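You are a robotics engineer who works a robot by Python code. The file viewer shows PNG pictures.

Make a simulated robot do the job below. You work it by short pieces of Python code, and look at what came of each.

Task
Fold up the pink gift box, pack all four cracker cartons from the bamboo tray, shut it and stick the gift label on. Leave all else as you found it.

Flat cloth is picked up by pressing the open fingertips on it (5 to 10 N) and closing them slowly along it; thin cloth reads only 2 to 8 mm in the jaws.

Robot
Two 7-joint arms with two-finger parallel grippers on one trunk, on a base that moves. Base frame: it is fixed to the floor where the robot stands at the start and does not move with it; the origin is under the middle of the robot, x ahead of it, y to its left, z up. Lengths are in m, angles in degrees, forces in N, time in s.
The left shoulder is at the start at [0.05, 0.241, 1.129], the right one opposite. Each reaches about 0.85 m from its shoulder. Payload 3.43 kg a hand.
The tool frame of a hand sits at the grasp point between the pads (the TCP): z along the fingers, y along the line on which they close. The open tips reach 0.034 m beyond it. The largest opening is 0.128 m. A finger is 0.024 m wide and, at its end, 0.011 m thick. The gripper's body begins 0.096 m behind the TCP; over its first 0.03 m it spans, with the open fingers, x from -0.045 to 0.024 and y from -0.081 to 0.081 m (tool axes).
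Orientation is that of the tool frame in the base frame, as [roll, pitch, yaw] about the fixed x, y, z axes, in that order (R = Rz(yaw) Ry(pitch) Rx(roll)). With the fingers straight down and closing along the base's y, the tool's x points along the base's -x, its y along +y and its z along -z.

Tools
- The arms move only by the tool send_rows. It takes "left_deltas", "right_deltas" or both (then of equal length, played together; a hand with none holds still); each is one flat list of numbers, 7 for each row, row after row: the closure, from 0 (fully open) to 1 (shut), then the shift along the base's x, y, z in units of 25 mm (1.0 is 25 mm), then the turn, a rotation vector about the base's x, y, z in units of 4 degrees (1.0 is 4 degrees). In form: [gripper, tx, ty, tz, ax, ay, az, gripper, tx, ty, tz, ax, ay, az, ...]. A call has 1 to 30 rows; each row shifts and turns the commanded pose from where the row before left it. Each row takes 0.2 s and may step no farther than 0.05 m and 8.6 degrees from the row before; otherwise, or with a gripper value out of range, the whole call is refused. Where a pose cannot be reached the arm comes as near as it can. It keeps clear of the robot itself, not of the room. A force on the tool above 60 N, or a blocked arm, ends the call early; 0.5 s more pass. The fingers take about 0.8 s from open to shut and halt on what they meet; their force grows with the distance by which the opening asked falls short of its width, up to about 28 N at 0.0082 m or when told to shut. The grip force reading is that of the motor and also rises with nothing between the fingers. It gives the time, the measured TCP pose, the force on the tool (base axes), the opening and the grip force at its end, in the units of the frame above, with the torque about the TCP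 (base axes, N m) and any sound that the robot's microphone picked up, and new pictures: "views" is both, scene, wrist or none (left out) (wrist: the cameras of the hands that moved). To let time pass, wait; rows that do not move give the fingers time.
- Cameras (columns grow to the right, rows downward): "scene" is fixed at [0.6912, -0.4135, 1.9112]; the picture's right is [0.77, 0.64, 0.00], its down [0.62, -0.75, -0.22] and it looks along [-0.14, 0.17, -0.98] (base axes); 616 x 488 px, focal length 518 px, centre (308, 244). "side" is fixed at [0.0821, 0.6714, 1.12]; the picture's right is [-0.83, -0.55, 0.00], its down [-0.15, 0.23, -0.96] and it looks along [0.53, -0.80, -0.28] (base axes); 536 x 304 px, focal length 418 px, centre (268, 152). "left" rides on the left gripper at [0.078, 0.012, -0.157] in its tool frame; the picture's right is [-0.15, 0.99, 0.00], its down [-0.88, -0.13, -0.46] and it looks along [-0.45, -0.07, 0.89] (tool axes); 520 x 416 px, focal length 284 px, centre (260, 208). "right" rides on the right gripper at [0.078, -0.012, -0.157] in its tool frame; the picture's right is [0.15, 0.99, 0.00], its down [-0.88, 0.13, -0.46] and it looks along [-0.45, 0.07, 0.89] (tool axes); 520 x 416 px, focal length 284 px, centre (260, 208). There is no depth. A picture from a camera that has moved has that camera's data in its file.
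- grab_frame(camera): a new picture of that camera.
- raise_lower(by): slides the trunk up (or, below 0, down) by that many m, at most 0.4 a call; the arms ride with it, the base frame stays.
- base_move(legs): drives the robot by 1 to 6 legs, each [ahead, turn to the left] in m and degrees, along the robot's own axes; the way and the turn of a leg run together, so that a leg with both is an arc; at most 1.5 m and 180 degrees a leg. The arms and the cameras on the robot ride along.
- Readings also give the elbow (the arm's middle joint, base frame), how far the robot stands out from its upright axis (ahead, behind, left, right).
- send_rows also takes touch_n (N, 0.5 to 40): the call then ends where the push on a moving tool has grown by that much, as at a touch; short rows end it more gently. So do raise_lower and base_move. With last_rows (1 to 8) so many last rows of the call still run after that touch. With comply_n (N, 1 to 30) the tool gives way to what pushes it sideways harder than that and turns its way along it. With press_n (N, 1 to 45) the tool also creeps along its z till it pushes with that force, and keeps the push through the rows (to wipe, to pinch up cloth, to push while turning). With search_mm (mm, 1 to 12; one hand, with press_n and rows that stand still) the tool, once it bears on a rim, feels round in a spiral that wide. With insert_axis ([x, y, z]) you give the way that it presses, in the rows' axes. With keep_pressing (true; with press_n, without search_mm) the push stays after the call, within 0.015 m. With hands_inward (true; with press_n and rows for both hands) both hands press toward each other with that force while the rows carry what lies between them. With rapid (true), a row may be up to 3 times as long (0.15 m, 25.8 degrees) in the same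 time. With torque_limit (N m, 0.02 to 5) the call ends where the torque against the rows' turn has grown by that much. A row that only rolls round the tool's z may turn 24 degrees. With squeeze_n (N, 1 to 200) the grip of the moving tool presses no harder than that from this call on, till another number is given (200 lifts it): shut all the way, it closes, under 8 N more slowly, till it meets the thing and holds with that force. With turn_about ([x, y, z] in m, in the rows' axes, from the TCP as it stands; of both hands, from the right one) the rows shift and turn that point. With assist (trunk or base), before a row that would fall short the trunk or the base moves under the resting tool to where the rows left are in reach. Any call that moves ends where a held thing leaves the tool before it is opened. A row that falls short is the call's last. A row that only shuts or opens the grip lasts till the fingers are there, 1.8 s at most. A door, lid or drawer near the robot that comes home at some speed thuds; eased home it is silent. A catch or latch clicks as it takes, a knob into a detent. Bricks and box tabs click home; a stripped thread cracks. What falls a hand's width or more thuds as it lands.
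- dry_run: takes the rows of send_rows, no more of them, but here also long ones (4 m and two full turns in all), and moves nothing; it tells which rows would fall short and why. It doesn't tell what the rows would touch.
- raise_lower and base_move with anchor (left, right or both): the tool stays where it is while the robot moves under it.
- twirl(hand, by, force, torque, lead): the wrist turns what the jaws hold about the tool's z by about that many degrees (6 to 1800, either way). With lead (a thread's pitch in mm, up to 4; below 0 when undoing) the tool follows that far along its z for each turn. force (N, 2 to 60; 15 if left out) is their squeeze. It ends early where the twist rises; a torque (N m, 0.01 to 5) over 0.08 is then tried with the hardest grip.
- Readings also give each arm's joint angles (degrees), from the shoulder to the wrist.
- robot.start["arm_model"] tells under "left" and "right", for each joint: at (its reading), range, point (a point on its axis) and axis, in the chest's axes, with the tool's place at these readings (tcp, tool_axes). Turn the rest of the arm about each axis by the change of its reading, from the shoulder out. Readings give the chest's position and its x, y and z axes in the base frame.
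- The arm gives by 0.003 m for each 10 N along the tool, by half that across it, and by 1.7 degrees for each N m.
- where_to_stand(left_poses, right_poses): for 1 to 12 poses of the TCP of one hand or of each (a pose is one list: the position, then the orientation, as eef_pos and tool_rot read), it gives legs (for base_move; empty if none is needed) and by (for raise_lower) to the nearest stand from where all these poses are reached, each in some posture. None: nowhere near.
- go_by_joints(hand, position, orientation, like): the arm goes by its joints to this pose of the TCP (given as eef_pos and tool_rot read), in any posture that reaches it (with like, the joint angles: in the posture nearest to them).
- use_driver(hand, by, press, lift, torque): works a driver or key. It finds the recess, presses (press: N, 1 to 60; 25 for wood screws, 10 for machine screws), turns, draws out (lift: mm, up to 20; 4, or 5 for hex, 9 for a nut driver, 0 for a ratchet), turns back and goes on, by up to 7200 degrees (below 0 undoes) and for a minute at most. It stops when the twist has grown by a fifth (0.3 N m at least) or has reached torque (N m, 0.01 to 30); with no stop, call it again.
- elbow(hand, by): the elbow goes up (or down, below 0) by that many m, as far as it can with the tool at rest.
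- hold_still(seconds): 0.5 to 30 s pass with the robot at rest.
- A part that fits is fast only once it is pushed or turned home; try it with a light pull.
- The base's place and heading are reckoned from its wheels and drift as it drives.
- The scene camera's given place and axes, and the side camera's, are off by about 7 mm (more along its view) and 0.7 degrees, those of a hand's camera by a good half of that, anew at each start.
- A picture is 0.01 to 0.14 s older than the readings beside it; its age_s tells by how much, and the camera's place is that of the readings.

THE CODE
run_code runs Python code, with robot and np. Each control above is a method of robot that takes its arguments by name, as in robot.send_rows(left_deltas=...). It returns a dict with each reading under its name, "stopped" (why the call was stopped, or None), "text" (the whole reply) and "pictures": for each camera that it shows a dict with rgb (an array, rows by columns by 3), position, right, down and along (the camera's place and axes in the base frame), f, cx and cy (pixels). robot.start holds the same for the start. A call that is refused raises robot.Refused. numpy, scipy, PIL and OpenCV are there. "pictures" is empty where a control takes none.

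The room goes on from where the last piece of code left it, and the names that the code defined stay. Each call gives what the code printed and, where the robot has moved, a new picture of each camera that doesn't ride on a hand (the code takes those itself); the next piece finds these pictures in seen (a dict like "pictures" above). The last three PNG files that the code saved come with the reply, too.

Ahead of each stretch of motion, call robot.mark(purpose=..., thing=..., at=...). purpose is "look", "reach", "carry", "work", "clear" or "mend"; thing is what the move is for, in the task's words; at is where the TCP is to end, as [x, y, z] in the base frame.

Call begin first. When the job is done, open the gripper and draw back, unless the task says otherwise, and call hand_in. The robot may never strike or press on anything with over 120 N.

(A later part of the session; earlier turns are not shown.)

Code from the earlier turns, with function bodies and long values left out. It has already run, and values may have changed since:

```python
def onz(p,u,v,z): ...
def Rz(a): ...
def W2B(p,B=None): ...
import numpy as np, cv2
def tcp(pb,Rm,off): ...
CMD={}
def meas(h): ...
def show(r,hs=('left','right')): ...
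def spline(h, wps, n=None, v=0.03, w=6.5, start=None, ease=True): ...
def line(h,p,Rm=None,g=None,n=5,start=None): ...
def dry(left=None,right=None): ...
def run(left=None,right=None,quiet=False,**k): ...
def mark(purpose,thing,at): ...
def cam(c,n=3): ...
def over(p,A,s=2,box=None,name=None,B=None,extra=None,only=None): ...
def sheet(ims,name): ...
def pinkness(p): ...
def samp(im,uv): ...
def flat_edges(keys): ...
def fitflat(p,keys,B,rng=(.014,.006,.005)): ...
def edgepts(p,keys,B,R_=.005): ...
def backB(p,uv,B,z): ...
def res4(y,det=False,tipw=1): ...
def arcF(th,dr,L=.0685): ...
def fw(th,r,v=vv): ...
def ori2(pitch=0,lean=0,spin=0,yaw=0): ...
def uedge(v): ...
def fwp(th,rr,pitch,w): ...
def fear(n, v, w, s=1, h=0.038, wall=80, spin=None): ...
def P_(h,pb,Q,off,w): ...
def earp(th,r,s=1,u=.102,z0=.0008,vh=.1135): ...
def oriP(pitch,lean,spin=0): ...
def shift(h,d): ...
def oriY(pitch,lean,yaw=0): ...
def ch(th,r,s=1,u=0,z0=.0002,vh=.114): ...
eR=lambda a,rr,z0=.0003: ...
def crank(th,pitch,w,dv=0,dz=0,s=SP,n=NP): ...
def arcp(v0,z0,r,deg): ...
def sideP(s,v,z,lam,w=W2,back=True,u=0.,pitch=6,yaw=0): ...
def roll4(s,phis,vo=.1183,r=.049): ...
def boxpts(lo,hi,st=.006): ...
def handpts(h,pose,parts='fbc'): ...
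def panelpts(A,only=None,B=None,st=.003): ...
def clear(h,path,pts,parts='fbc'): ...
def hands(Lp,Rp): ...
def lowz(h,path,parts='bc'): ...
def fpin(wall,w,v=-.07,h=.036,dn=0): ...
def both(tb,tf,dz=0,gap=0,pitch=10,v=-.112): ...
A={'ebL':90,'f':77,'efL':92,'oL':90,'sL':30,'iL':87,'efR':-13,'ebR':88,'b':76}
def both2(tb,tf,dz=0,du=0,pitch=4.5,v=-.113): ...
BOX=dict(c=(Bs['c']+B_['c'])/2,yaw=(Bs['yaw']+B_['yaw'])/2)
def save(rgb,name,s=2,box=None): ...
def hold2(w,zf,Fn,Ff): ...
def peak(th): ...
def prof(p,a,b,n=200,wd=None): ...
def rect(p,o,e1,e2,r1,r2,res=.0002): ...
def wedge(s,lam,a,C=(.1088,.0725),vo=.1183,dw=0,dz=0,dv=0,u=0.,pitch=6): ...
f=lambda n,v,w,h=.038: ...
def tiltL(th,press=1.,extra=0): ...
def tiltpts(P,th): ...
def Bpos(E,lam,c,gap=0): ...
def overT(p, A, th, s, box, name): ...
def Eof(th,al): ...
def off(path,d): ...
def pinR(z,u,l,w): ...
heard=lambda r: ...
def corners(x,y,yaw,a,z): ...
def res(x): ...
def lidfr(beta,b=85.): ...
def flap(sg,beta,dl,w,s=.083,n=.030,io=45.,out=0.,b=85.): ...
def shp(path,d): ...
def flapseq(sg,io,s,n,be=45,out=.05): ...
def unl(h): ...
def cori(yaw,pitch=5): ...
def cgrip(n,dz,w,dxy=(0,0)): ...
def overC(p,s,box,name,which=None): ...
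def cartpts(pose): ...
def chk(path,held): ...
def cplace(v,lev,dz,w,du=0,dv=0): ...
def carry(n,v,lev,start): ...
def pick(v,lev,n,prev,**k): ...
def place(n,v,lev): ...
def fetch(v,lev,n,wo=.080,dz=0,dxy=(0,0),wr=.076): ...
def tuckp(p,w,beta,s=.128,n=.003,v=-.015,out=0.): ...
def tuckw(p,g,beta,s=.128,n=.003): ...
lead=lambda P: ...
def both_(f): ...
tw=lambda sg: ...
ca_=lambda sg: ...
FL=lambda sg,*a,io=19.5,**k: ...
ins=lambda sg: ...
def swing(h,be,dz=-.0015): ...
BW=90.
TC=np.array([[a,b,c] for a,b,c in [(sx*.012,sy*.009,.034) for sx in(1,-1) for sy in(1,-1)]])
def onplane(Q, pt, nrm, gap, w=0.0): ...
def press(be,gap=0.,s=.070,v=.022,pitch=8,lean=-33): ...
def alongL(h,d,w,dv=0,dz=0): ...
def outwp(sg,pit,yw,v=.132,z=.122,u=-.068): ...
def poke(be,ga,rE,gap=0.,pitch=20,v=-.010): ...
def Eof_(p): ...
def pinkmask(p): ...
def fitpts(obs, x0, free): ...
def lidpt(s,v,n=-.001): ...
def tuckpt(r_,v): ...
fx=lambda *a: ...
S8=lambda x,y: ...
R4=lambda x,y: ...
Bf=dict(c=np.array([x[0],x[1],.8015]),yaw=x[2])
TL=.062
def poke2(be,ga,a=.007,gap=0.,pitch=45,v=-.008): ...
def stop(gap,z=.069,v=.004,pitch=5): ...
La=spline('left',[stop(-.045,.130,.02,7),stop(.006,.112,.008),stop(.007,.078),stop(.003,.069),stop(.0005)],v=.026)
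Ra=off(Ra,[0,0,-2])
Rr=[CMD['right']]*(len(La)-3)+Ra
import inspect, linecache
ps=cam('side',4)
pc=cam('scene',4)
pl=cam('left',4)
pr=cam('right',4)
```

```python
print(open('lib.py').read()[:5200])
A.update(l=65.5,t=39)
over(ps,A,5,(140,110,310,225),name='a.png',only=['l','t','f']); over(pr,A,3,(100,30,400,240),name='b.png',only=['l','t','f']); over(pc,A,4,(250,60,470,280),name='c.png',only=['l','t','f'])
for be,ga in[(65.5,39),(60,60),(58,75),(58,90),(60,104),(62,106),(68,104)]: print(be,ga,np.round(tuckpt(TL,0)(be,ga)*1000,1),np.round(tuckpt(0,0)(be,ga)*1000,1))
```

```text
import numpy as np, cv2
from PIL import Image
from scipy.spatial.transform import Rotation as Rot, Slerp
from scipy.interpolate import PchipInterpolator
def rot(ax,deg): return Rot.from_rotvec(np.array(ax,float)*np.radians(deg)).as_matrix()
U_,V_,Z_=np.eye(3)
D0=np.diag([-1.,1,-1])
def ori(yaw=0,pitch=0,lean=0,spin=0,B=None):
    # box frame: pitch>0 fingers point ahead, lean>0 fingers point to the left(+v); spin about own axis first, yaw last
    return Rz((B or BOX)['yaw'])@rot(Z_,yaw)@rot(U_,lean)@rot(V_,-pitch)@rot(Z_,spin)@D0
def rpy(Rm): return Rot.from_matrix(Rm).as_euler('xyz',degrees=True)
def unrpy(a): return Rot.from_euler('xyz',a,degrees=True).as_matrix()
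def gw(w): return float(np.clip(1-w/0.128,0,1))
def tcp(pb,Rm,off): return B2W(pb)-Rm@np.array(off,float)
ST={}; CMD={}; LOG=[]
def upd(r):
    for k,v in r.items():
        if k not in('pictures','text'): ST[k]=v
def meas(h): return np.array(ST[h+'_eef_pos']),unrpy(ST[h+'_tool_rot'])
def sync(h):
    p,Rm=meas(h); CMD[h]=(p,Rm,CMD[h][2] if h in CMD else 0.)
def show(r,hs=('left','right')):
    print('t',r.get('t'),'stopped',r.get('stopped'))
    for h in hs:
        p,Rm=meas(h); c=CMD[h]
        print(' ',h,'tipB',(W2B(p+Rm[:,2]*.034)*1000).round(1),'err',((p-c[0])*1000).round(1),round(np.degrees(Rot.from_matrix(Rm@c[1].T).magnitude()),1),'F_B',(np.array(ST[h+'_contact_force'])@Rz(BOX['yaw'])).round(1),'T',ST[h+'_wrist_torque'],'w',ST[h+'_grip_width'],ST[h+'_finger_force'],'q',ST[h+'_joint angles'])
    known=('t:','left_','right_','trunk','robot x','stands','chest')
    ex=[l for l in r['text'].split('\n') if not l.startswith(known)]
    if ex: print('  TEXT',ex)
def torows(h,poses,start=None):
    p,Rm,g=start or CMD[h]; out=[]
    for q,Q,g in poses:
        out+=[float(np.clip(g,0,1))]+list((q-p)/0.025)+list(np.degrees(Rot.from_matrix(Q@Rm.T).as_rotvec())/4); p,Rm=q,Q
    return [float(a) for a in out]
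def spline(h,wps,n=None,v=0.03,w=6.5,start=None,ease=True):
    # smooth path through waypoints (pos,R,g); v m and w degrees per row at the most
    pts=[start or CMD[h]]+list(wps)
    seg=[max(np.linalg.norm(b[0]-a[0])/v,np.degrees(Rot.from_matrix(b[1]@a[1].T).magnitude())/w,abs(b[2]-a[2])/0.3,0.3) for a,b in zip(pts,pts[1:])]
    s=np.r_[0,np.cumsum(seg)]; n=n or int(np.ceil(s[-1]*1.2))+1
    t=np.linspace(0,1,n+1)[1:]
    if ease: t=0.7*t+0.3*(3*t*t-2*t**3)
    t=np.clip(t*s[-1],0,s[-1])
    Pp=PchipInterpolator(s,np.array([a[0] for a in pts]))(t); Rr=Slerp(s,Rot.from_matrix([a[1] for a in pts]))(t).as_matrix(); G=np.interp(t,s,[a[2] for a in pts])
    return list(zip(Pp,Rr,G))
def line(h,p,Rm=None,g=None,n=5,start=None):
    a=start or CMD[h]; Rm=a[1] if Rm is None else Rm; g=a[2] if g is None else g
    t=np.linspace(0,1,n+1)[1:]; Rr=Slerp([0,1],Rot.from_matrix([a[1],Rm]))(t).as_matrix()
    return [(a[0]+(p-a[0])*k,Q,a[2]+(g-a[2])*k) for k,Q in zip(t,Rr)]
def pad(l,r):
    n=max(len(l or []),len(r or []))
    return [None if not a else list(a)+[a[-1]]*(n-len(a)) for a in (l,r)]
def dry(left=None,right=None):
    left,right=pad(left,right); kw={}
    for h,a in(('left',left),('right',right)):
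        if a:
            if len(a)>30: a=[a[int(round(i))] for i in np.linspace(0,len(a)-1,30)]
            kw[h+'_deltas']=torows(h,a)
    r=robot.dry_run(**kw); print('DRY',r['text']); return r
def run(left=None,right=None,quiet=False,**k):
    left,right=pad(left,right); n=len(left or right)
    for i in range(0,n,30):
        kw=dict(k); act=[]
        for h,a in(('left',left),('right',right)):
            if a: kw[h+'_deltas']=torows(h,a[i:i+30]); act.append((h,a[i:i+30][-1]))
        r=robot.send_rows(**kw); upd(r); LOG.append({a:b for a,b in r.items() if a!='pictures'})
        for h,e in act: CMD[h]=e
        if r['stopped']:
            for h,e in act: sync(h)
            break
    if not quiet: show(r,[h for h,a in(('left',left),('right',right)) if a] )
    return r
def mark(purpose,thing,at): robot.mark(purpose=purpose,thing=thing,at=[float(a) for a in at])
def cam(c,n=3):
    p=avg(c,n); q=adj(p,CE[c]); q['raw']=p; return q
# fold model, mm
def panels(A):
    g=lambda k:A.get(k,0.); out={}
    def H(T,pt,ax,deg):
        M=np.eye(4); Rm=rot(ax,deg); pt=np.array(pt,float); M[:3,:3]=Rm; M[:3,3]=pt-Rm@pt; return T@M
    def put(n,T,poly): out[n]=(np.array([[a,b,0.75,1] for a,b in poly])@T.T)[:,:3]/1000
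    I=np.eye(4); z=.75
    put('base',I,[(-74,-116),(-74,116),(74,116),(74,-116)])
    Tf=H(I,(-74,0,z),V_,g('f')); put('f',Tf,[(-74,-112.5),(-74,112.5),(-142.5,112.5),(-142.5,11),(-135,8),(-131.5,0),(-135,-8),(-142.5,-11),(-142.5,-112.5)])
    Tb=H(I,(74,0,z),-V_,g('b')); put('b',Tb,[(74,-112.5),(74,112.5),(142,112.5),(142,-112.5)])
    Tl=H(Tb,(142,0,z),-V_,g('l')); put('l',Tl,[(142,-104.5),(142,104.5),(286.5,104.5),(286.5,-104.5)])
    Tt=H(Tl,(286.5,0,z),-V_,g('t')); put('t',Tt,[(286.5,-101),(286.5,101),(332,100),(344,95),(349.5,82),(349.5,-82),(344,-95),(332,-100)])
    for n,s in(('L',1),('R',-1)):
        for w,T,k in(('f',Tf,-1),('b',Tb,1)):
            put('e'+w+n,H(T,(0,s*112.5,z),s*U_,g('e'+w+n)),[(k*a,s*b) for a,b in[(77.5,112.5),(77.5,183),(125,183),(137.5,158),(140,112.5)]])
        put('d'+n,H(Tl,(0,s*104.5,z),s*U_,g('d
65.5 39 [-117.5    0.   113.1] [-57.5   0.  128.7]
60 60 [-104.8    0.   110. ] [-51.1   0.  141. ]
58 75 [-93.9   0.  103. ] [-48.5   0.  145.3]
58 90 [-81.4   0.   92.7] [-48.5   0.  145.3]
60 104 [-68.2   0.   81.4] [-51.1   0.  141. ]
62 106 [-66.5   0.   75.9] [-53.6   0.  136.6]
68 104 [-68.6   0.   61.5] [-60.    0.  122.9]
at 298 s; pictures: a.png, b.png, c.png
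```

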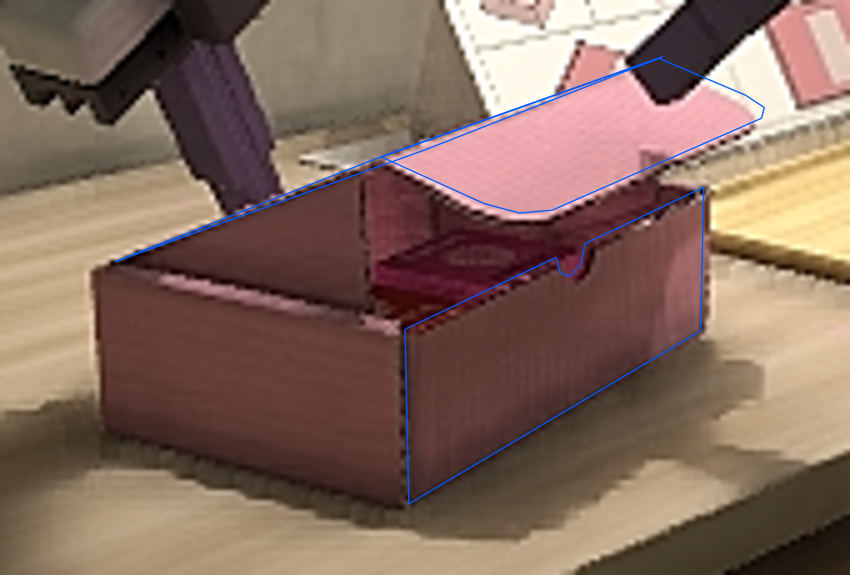

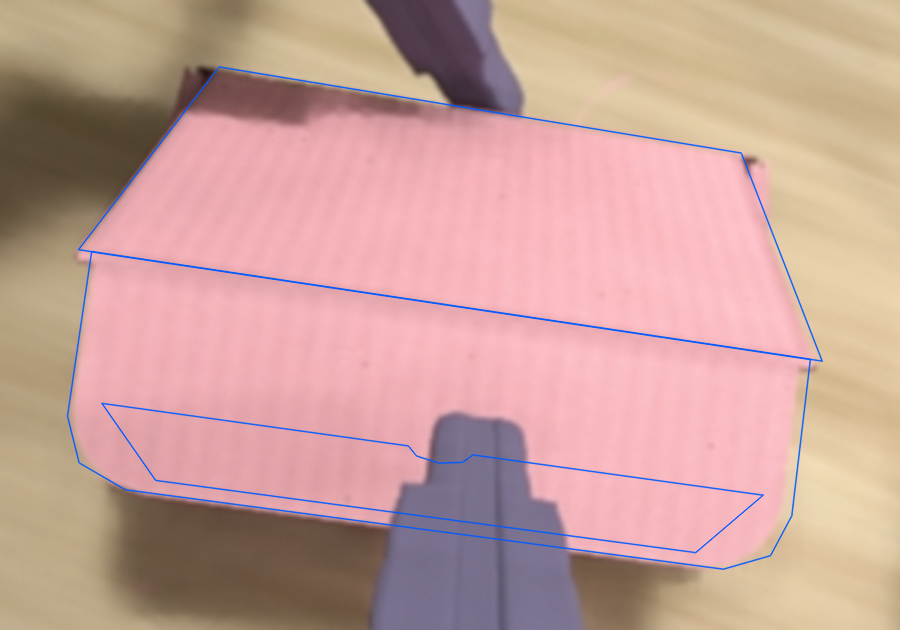

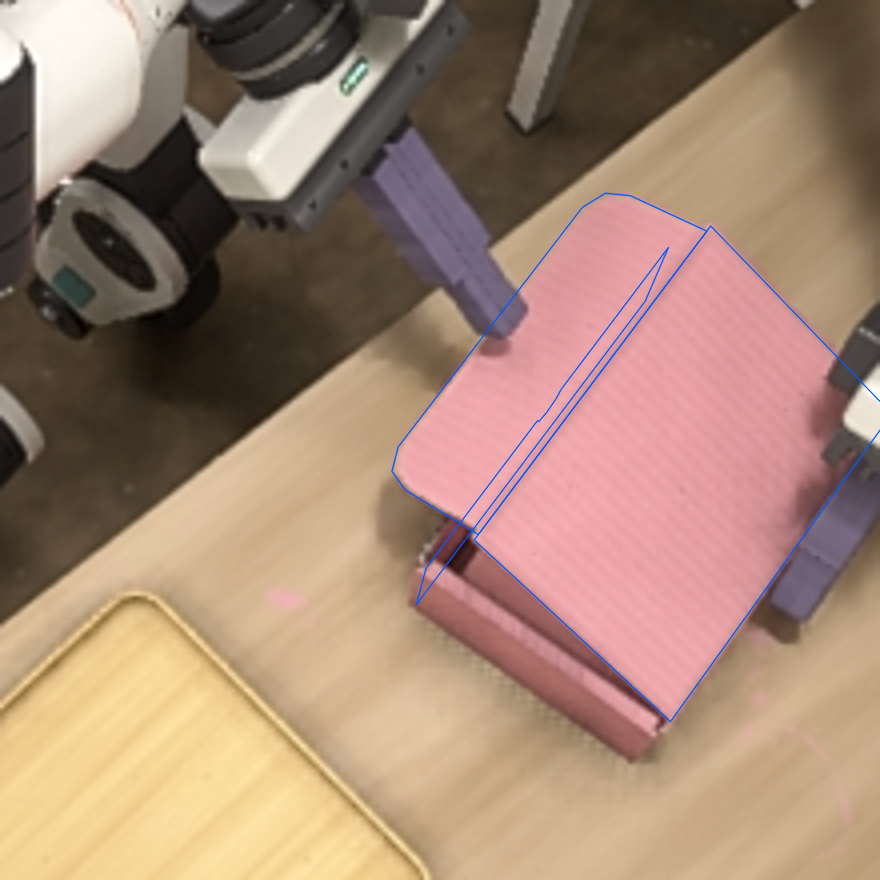

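```python
A.update(l=66.5,t=38)
def back(p,d): return (p[0]-p[1][:,2]*d,p[1],p[2])
PT=67; aa=.016; vv=-.002
k0=poke2(66.5,38,aa,pitch=PT,v=vv)
mid=off([back(poke2(66.5,38,aa,pitch=58,v=vv),.016)],[0,0,10])[0]
Ra=spline('right',[mid,back(k0,.006)],v=.012,w=5)
print(len(Ra),clear('right',Ra,panelpts(A,['t','l','f'])))
K1=[poke2(b,g,aa,pitch=p,v=vv) for b,g,p in[(66.5,38,PT),(62,48,PT),(59,62,PT),(58,80,PT),(58,95,62)]]
K2=[poke2(b,g,aa,pitch=p,v=vv) for b,g,p in[(58.5,101,45),(59.5,105,28),(63,105,22),(68,105,22)]]
for p in K1+K2: print(Eof_(p))
Rb=spline('right',K1+K2,start=Ra[-1],v=.008,w=5)
print(len(Rb),hands([CMD['left']],Rb),lowz('right',Ra+Rb))
r=dry(right=Ra+Rb)
show(dict(t=0,text=''))
```

```text
7 [20, 22, 23, 21, 17, 11, 6]
(array([-112.6,   -2. ,  126.6]), array([-121.9,   -2. ,  104.5]))
(array([-106. ,   -2. ,  131.1]), array([-115.3,   -2. ,  109.1]))
(array([-97.3,  -2. , 126.9]), array([-106.7,   -2. ,  104.8]))
(array([-84.6,  -2. , 114.7]), array([-94. ,  -2. ,  92.6]))
(array([-70.4,  -2. , 104.8]), array([-81.7,  -2. ,  83.6]))
(array([-66.3,  -2. , 101.5]), array([-83.3,  -2. ,  84.6]))
(array([-63.9,  -2. ,  98.1]), array([-85. ,  -2. ,  86.8]))
(array([-65.4,  -2. ,  89.6]), array([-87.6,  -2. ,  80.6]))
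(array([-66.7,  -2. ,  77.4]), array([-88.9,  -2. ,  68.4]))
22 [153, 149, 144, 140, 136, 134, 131, 128, 124, 122, 122, 121, 121, 121, 120, 120, 120, 115, 102, 96, 95, 94] [189, 181, 172, 161, 148, 135, 124, 122, 123, 126, 124, 120, 116, 111, 110, 111, 115, 125, 135, 145, 155, 164, 172, 179, 185, 187, 185, 180, 175]
DRY every row is in reach
t 0 stopped None
  left tipB [89.4 -5.9 49.9] err [-0.5  2.3  0.4] 0.3 F_B [-0.1  0.8 -0.7] T [-0.02, 0.0, -0.02] w 0.0001 22.1 q [84.0, 9.0, -104.0, 38.4, -54.9, 58.0, 19.8]
  right tipB [-110.3   -8.3  141.3] err [ 0.  -0.3  1.9] 0.2 F_B [ 0.3 -0.6 -0.3] T [0.01, 0.0, 0.03] w 0.0001 22.0 q [115.6, 2.1, -121.0, 125.5, -127.3, 76.9, 131.1]
  TEXT ['']
at 298 s; pictures: scene, side
```

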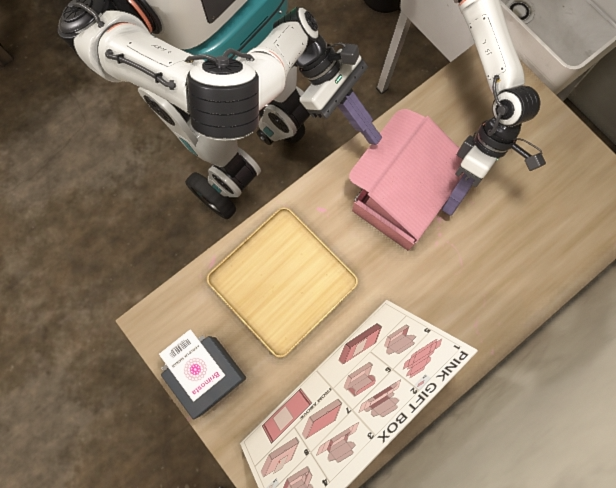

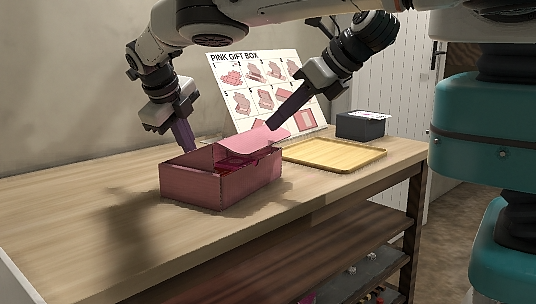

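```python
Ra=spline('right',off([mid,back(k0,.006)],[0,0,-2]),v=.012,w=5)
mark('reach','tuck flap of the pink gift box',Ra[-1][0])
r=run(right=Ra+[Ra[-1]])
print(Eof_(meas('right')),Eof_(back(k0,.006)))
def fing(h):
    p,Q=meas(h); return [np.array([[.012,.009,.034],[.012,-.009,.034],[-.012,-.009,.034],[-.012,.009,.034]])@Q.T+p]
ps=cam('side',3); pr=cam('right',3)
over(ps,A,6,(190,105,320,200),name='a.png',only=['l','t','f'],extra=fing('right')); over(pr,A,2,name='b.png',only=['l','t','f'],extra=fing('right'))
```

```text
t 299.7 stopped None
  right tipB [-121.3   -1.8  118.5] err [1.5 0.5 2.6] 0.3 F_B [-0.4  0.4  0.2] T [-0.01, 0.01, 0.03] w 0.0001 22.0 q [102.5, -14.0, -132.8, 124.9, -147.0, 103.1, 150.8]
  TEXT ["right joints allow a turn about the tool's z of: [40.0, -10.0]"]
(array([-116.6,   -1.8,  129.6]), array([-126. ,   -1.8,  107.5])) (array([-118.1,   -2. ,  129. ]), array([-127.5,   -2. ,  106.9]))
at 300 s; pictures: scene, side, a.png, b.png
```

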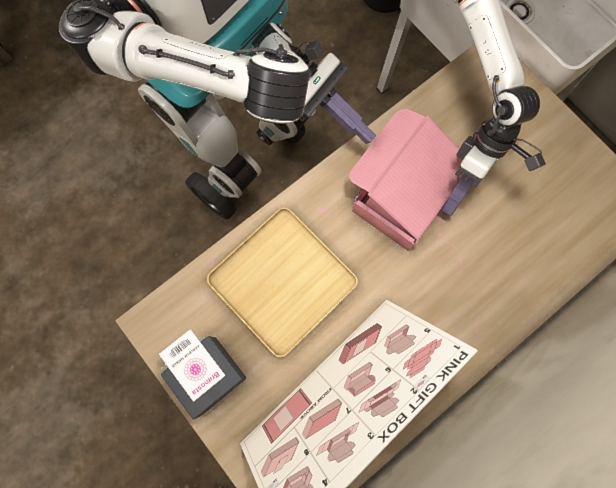

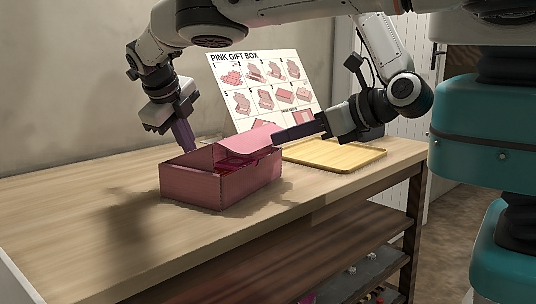

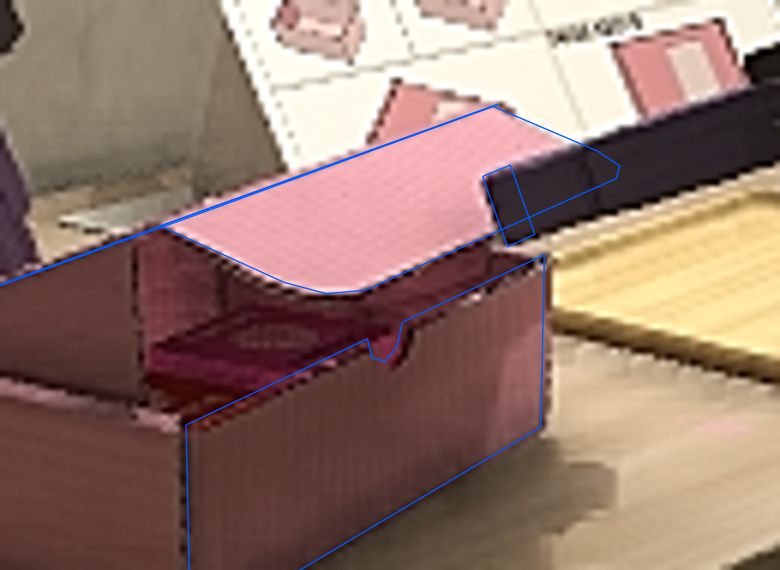

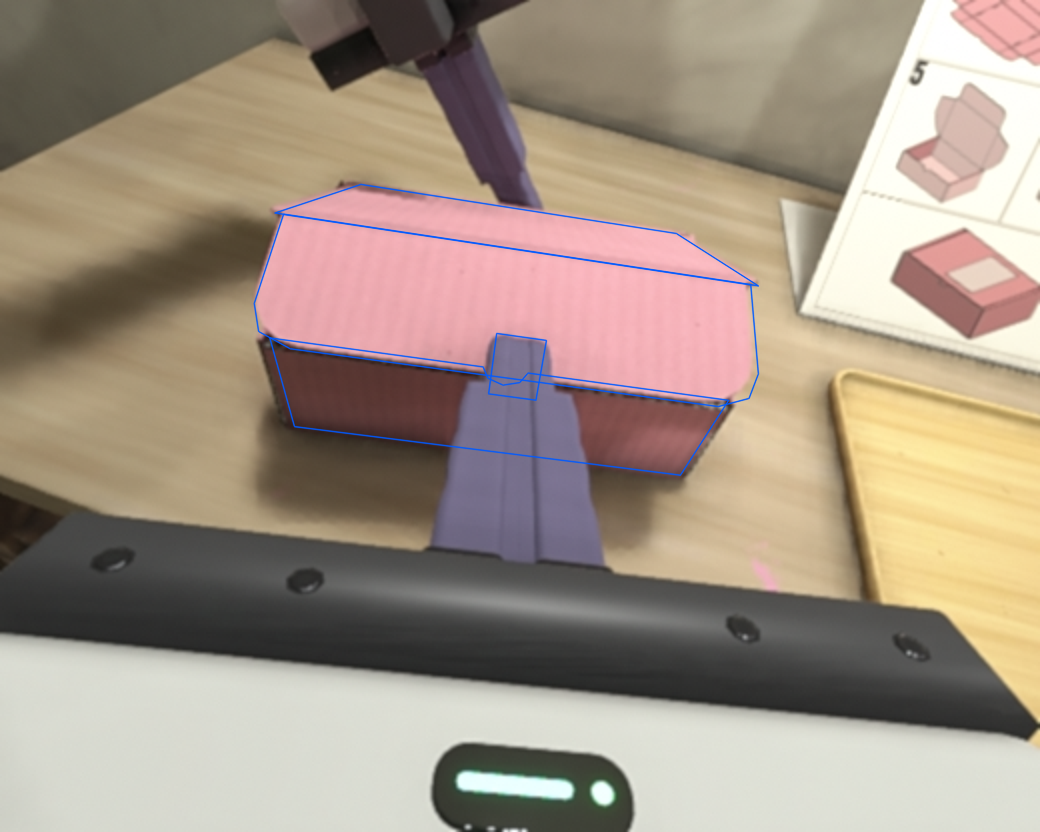

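```python
OF=[-.5,0,-3]
Rb=spline('right',off(K1[:4],OF),v=.008,w=5)
mark('work','tuck flap of the pink gift box',Rb[-1][0])
r=run(right=Rb+[Rb[-1]]*2); show(r,['left']); print(r.get('right_mean force'),r.get('left_mean force'))
print(Eof_(meas('right')),Eof_(K1[3]))
A.update(l=58,t=80)
ps=cam('side',3); pr=cam('right',3)
over(ps,A,5,(140,105,320,225),name='a.png',only=['l','t','f'],extra=fing('right')); over(pr,A,2,name='b.png',only=['l','t','f'],extra=fing('right'))
```

```text
t 301.7 stopped None
  right tipB [-89.2  -1.4 101.8] err [0.5 0.8 1.1] 0.3 F_B [-3.5  0.8  0.1] T [0.0, 0.02, -0.01] w 0.0001 22.2 q [99.6, -10.1, -134.1, 119.5, -152.3, 98.6, 145.9]
  TEXT ["right joints allow a turn about the tool's z of: [40.0, -30.0]"]
t 301.7 stopped None
  left tipB [90.8 -7.  49.9] err [0.9 1.2 0.5] 0.3 F_B [2.2 0.7 0.6] T [0.0, -0.04, 0.0] w 0.0001 21.7 q [84.3, 9.1, -104.0, 38.5, -54.9, 58.1, 20.0]
  TEXT ["right joints allow a turn about the tool's z of: [40.0, -30.0]"]
[-2.95, 0.16, 0.47] [2.6, 0.27, 0.14]
(array([-84.5,  -1.4, 112.8]), array([-93.9,  -1.4,  90.7])) (array([-84.6,  -2. , 114.7]), array([-94. ,  -2. ,  92.6]))
at 302 s; pictures: scene, side, a.png, b.png
```

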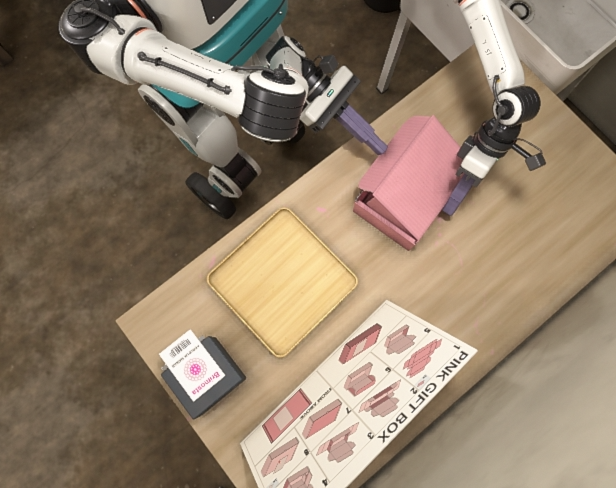

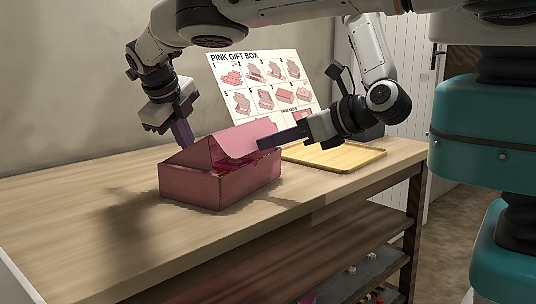

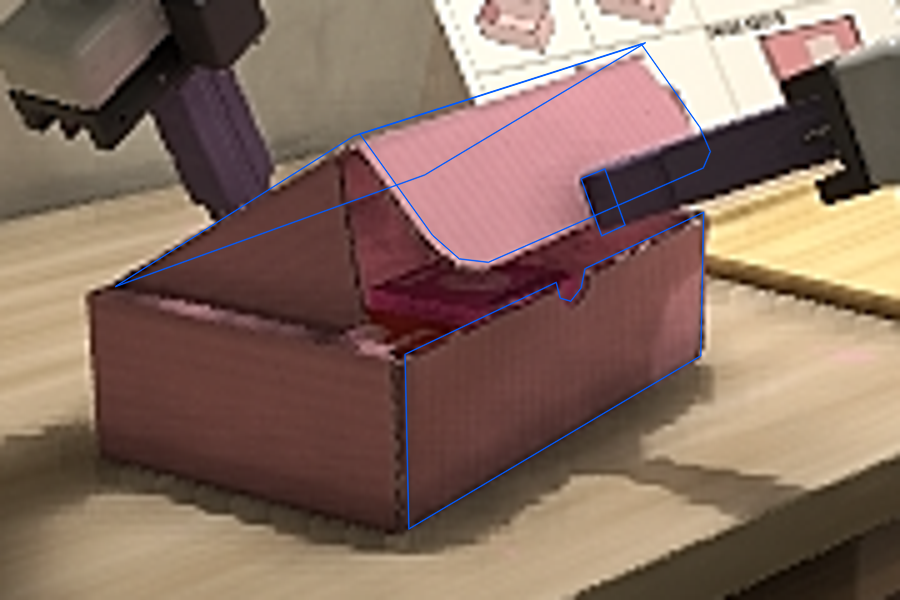

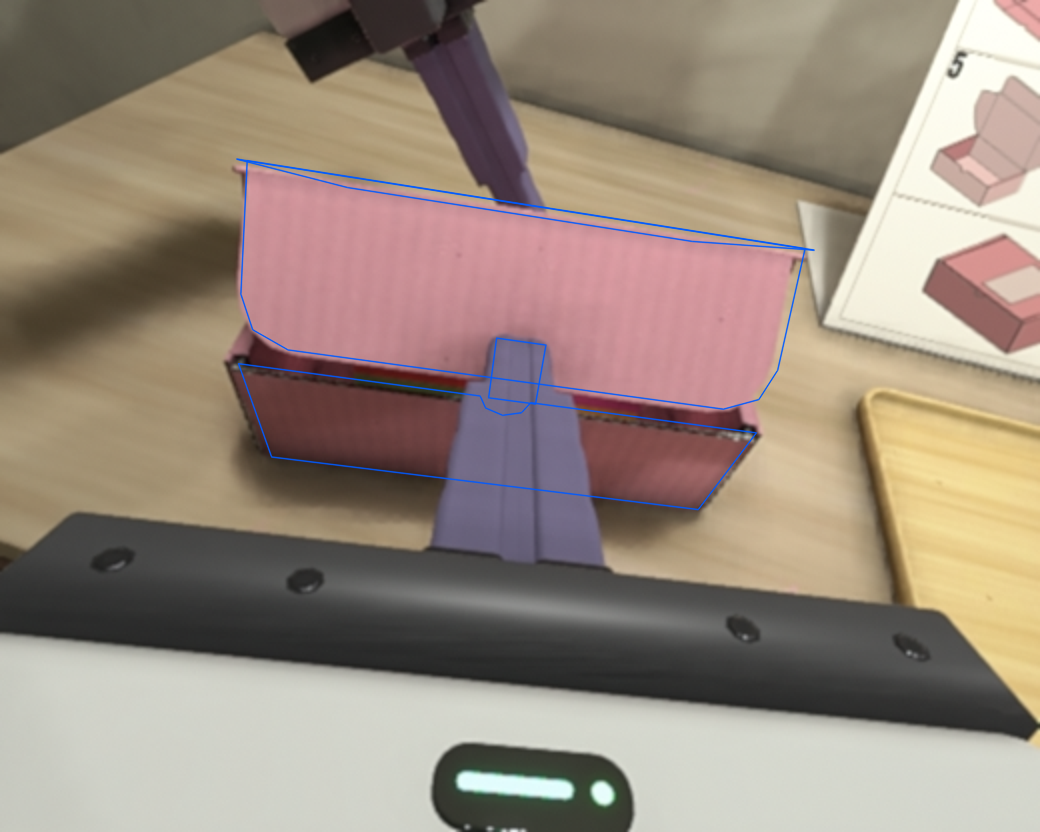

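```python
B0=dict(BOX)
BOX['c']=B0['c']+Rz(BOX['yaw'])@np.array([.0028,0,0])
A.update(l=59.5,t=77)
pc=cam('scene',3); pl=cam('left',3)
over(ps,A,5,(140,105,320,225),name='a.png',only=['l','t','f','oL','sL'],extra=fing('right')); over(pr,A,3.5,(100,65,400,270),name='b.png',only=['l','t','f','sL','sR'],extra=fing('right'))
sheet([over(pc,A,4,(340,100,490,260),only=['l','t','sR','oR']),over(pl,A,2,(70,140,420,320),only=['b','sL','sR'])],'c.png')
print(Eof_(meas('right')),tuckpt(TL,0)(59.5,77))
```

```text
(array([-87.3,  -1.4, 112.8]), array([-96.7,  -1.4,  90.7])) [-0.0932  0.      0.0971]
at 302 s; pictures: a.png, b.png, c.png
```

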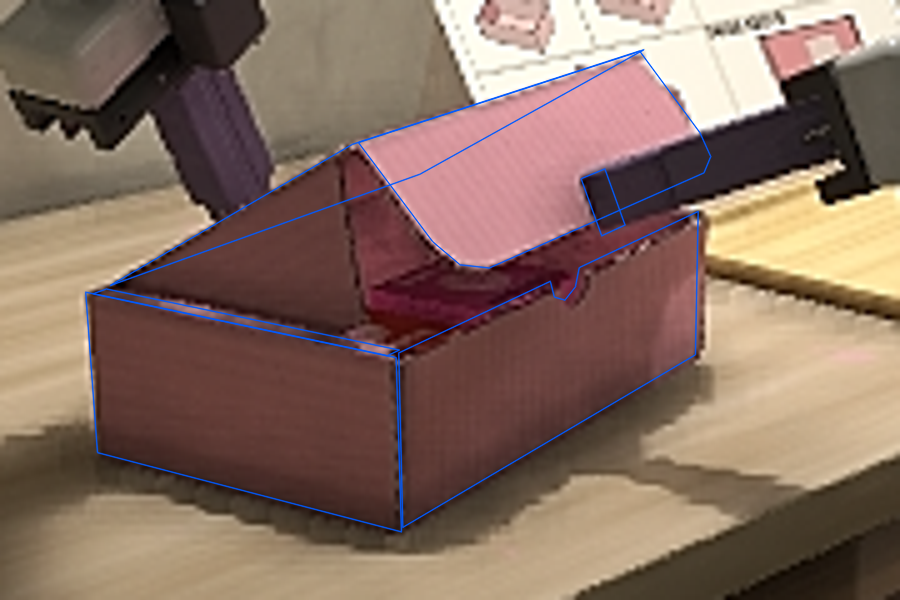

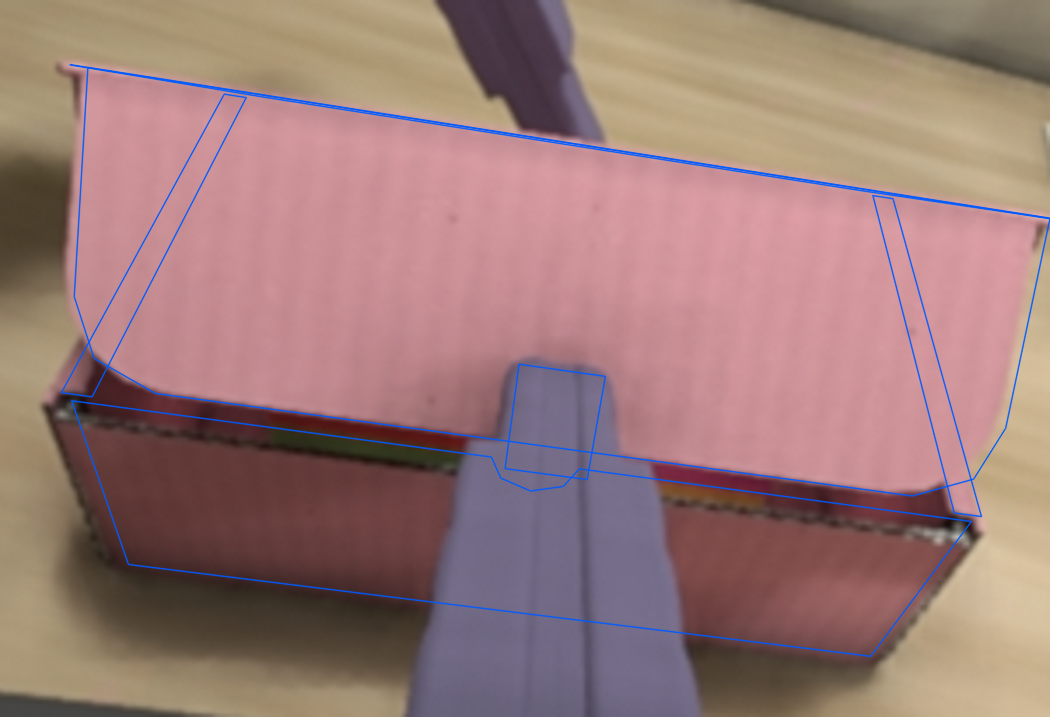

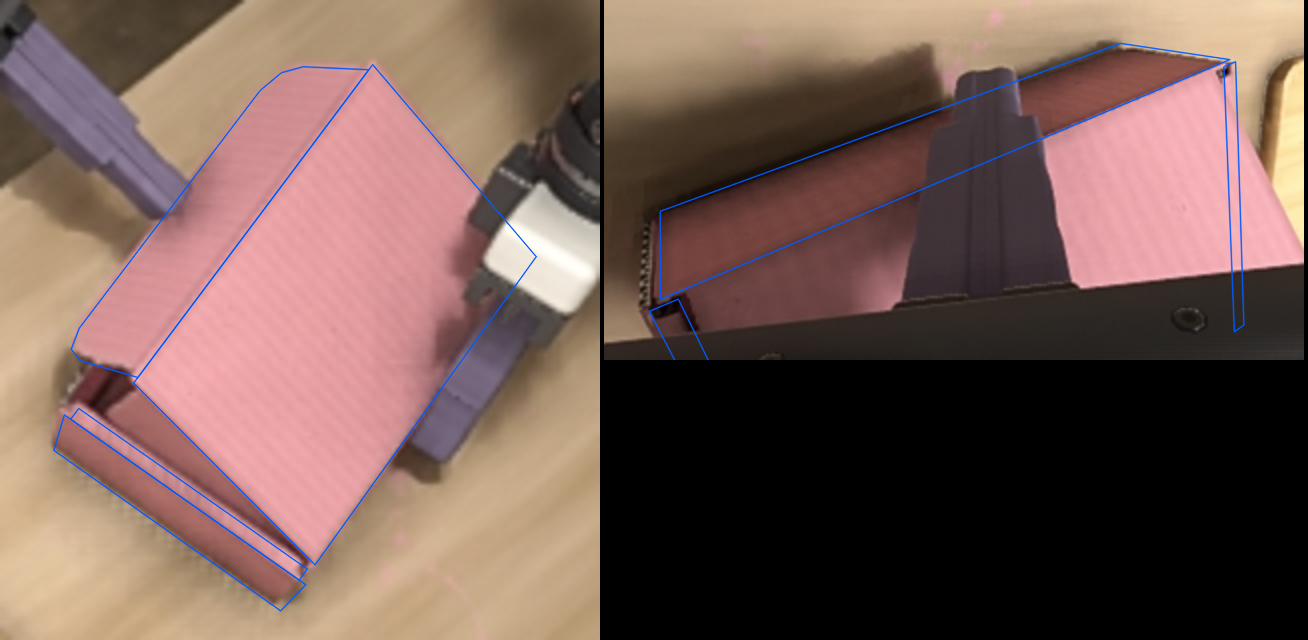

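```python
BOX['c']=B0['c']+Rz(BOX['yaw'])@np.array([.002,0,0]); aa=.017
K2=[poke2(b,g,aa,pitch=p,v=vv) for b,g,p in[(58.5,94,62),(58.5,101,45),(59.5,105,29),(62,105,23)]]
Rb=spline('right',off(K2,[0,0,-1.5]),v=.008,w=5.5)
print(len(Rb),clear('right',Rb,panelpts(A,['f'])))
mark('work','tuck flap of the pink gift box',Rb[-1][0])
r=run(right=Rb+[Rb[-1]]*2); show(r,['left']); print(r.get('right_mean force'),r.get('left_mean force'))
print(Eof_(meas('right')),Eof_(K2[-1]))
A.update(l=62,t=105)
ps=cam('side',3); pr=cam('right',3)
over(ps,A,5,(140,105,320,225),name='a.png',only=['l','t','f'],extra=fing('right')); over(pr,A,2,name='b.png',only=['l','t','f'],extra=fing('right'))
```

```text
13 [24, 19, 15, 14, 14, 15, 16, 17, 18, 18, 19, 18, 16]
t 304.9 stopped None
  right tipB [-75.6  -1.8  89.2] err [0.1 0.3 2.4] 0.1 F_B [-3.9 -0.6  1.1] T [-0.02, 0.07, 0.0] w 0.0001 21.6 q [107.3, 7.4, -117.5, 102.2, -102.7, 63.0, 96.2]
  TEXT ["right joints allow a turn about the tool's z of: [80.0, -270.0]"]
t 304.9 stopped None
  left tipB [89.2 -7.  49.9] err [1.2 1.2 0.5] 0.4 F_B [3.4 0.5 0.2] T [-0.02, -0.07, 0.0] w 0.0001 21.6 q [84.1, 8.9, -104.0, 38.2, -54.9, 58.0, 19.8]
  TEXT ["right joints allow a turn about the tool's z of: [80.0, -270.0]"]
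[-3.29, 0.41, 1.34] [3.29, 0.64, 0.47]
(array([-64.6,  -1.8,  93.9]), array([-86.7,  -1.8,  84.5])) (array([-64.8,  -2. ,  93. ]), array([-86.9,  -2. ,  83.6]))
at 305 s; pictures: scene, side, a.png, b.png
```

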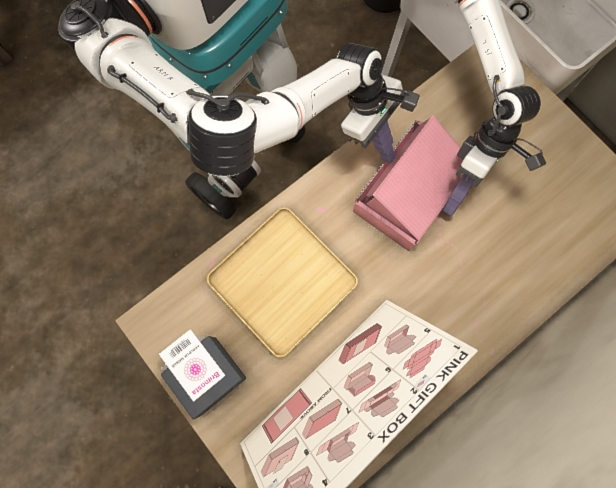

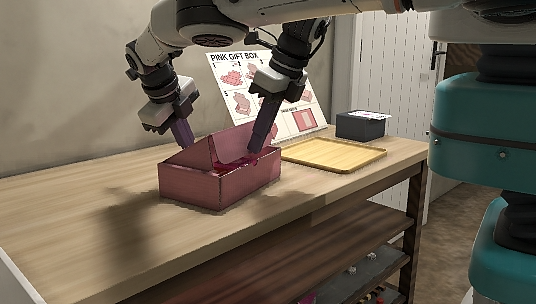

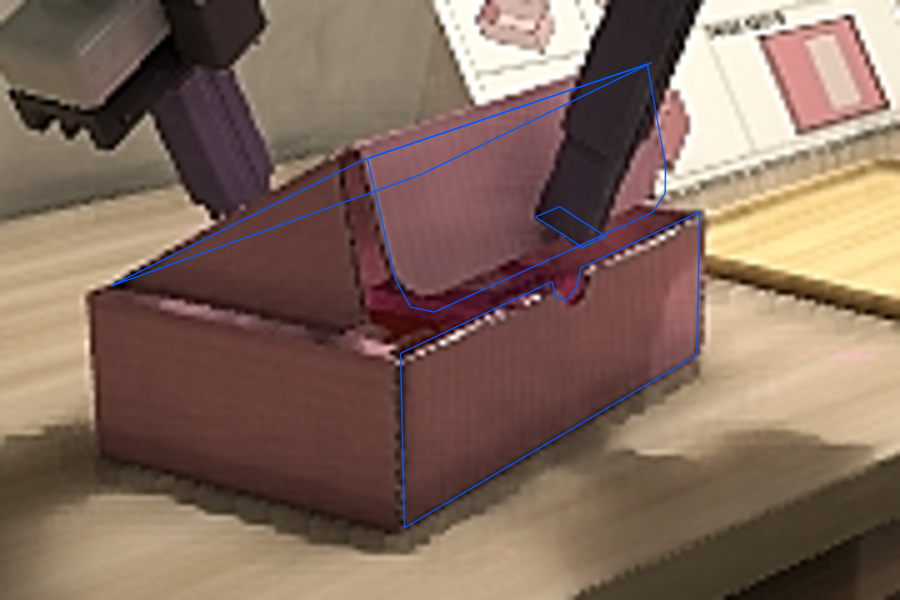

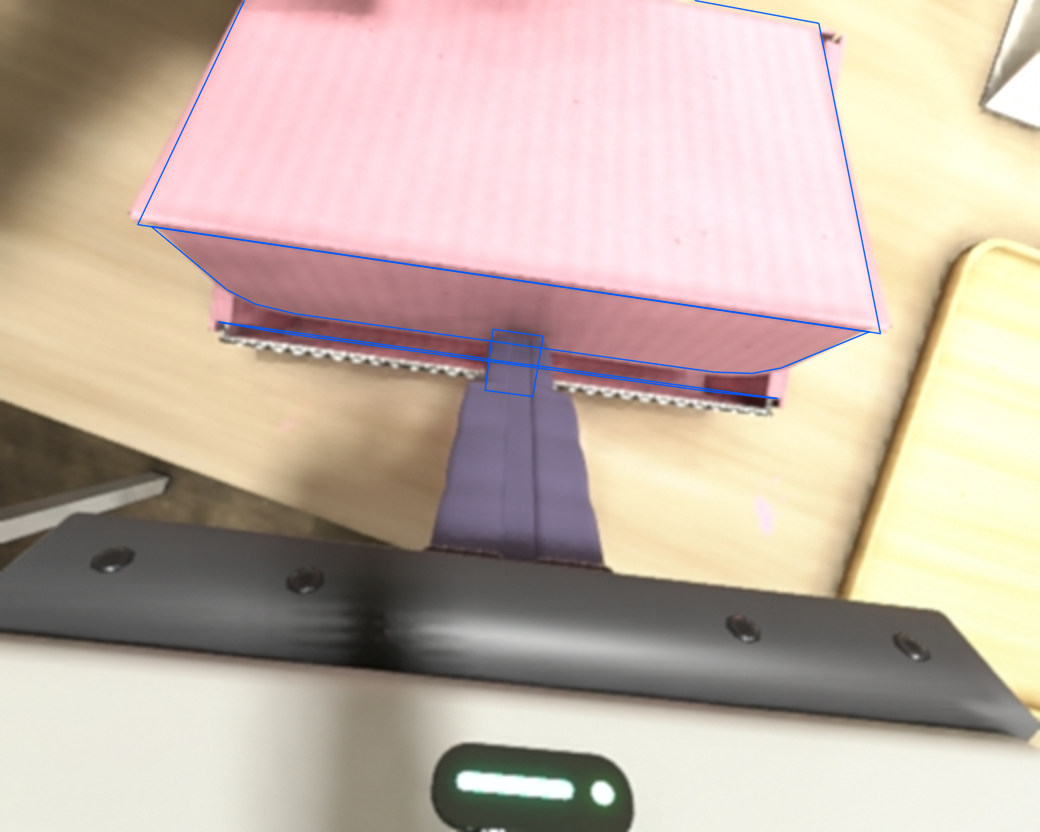

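```python
A.update(l=60.3,t=104.5)
over(ps,A,7,(190,120,300,200),name='a.png',only=['l','t','f'],extra=fing('right')); 
save(pr['rgb'],'b.png',4,(90,130,260,210)); save(pr['rgb'],'c.png',4,(260,150,430,230))
for u,v in[(222,333),(772,411),(350,357),(650,394)]: print(W2B(onz(pr,u/2,v/2,.8015+.069))*1000)
for u,v in[(131,214),(888,327)]:
    for z in(.139,.141): print(W2B(onz(pr,u/2,v/2,.8015+z))*1000)
for u,v in[(350,321),(650,362)]:
    for z in(.079,.082): print(W2B(onz(pr,u/2,v/2,.8015+z))*1000)
print(tuckpt(TL,0)(60.3,104.5),tuckpt(0,0)(60.3,104.5))
```

```text
[-78.5939 110.906   69.    ]
[ -79.9448 -111.3009   69.    ]
[-81.1663  61.4974  69.    ]
[-79.7512 -59.4636  69.    ]
[-51.5262 104.9654 139.    ]
[-51.8917 103.7258 141.    ]
[ -51.8101 -104.7185  139.    ]
[ -52.172  -103.2993  141.    ]
[-67.7991  60.6166  79.    ]
[-67.972   59.8806  82.    ]
[-67.5049 -54.6592  79.    ]
[-67.6819 -53.8068  82.    ]
[-0.0678  0.      0.0805] [-0.0515  0.      0.1403]
at 305 s; pictures: a.png, b.png, c.png
```

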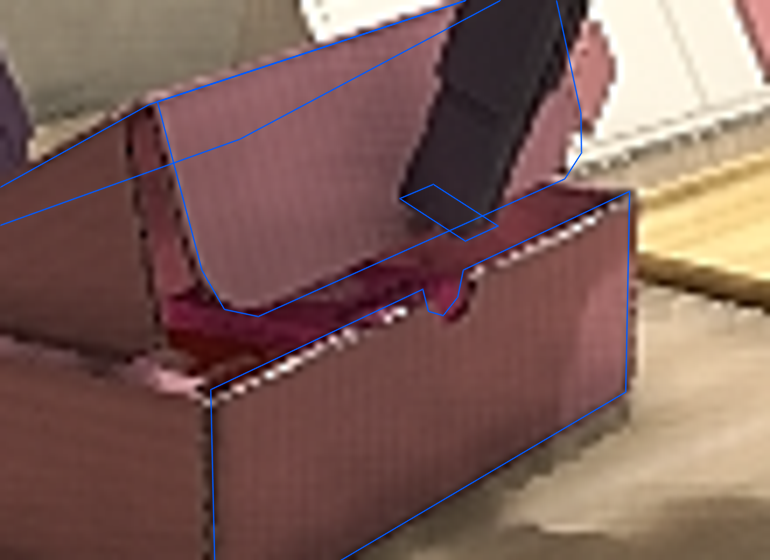

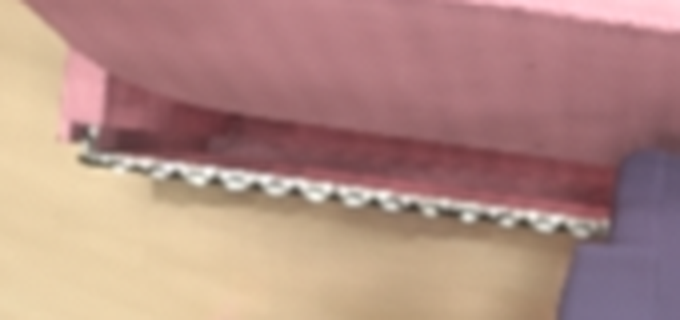

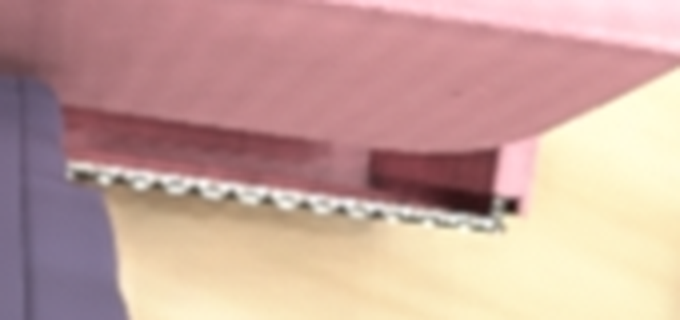

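```python
def Ep(u,z,p,v=vv): Q=ori2(pitch=p,spin=180); return (tcp(np.array([u/1000,v,z/1000]),Q,[.012,0,.034]),Q,1.0)
Rb=spline('right',off([Ep(-67.5,89.5,22),Ep(-70,82,19)],[0,0,-2.3]),v=.005,w=5)
mark('work','tuck flap of the pink gift box',Rb[-1][0])
r=run(right=Rb+[Rb[-1]]*2); print(r.get('right_mean force'),r.get('left_mean force'))
print(Eof_(meas('right')))
A.update(l=65,t=100,f=86.5)
ps=cam('side',3); pr=cam('right',3)
over(ps,A,7,(190,120,300,200),name='a.png',only=['l','t','f'],extra=fing('right')); over(pr,A,2,name='b.png',only=['l','t','f'],extra=fing('right'))
```

```text
t 306.1 stopped None
  right tipB [-82.1  -1.3  77.1] err [-0.9  0.6  1.3] 0.2 F_B [-2.5 -0.4  1.5] T [-0.01, 0.07, -0.01] w 0.0001 21.9 q [105.5, 7.7, -116.8, 99.5, -98.8, 62.8, 91.9]
  TEXT ["right joints allow a turn about the tool's z of: [80.0, -260.0]"]
[-2.45, -0.25, 0.7] [3.17, 0.15, 0.28]
(array([-70.7,  -1.3,  81. ]), array([-93.4,  -1.3,  73.1]))
at 306 s; pictures: scene, side, a.png, b.png
```

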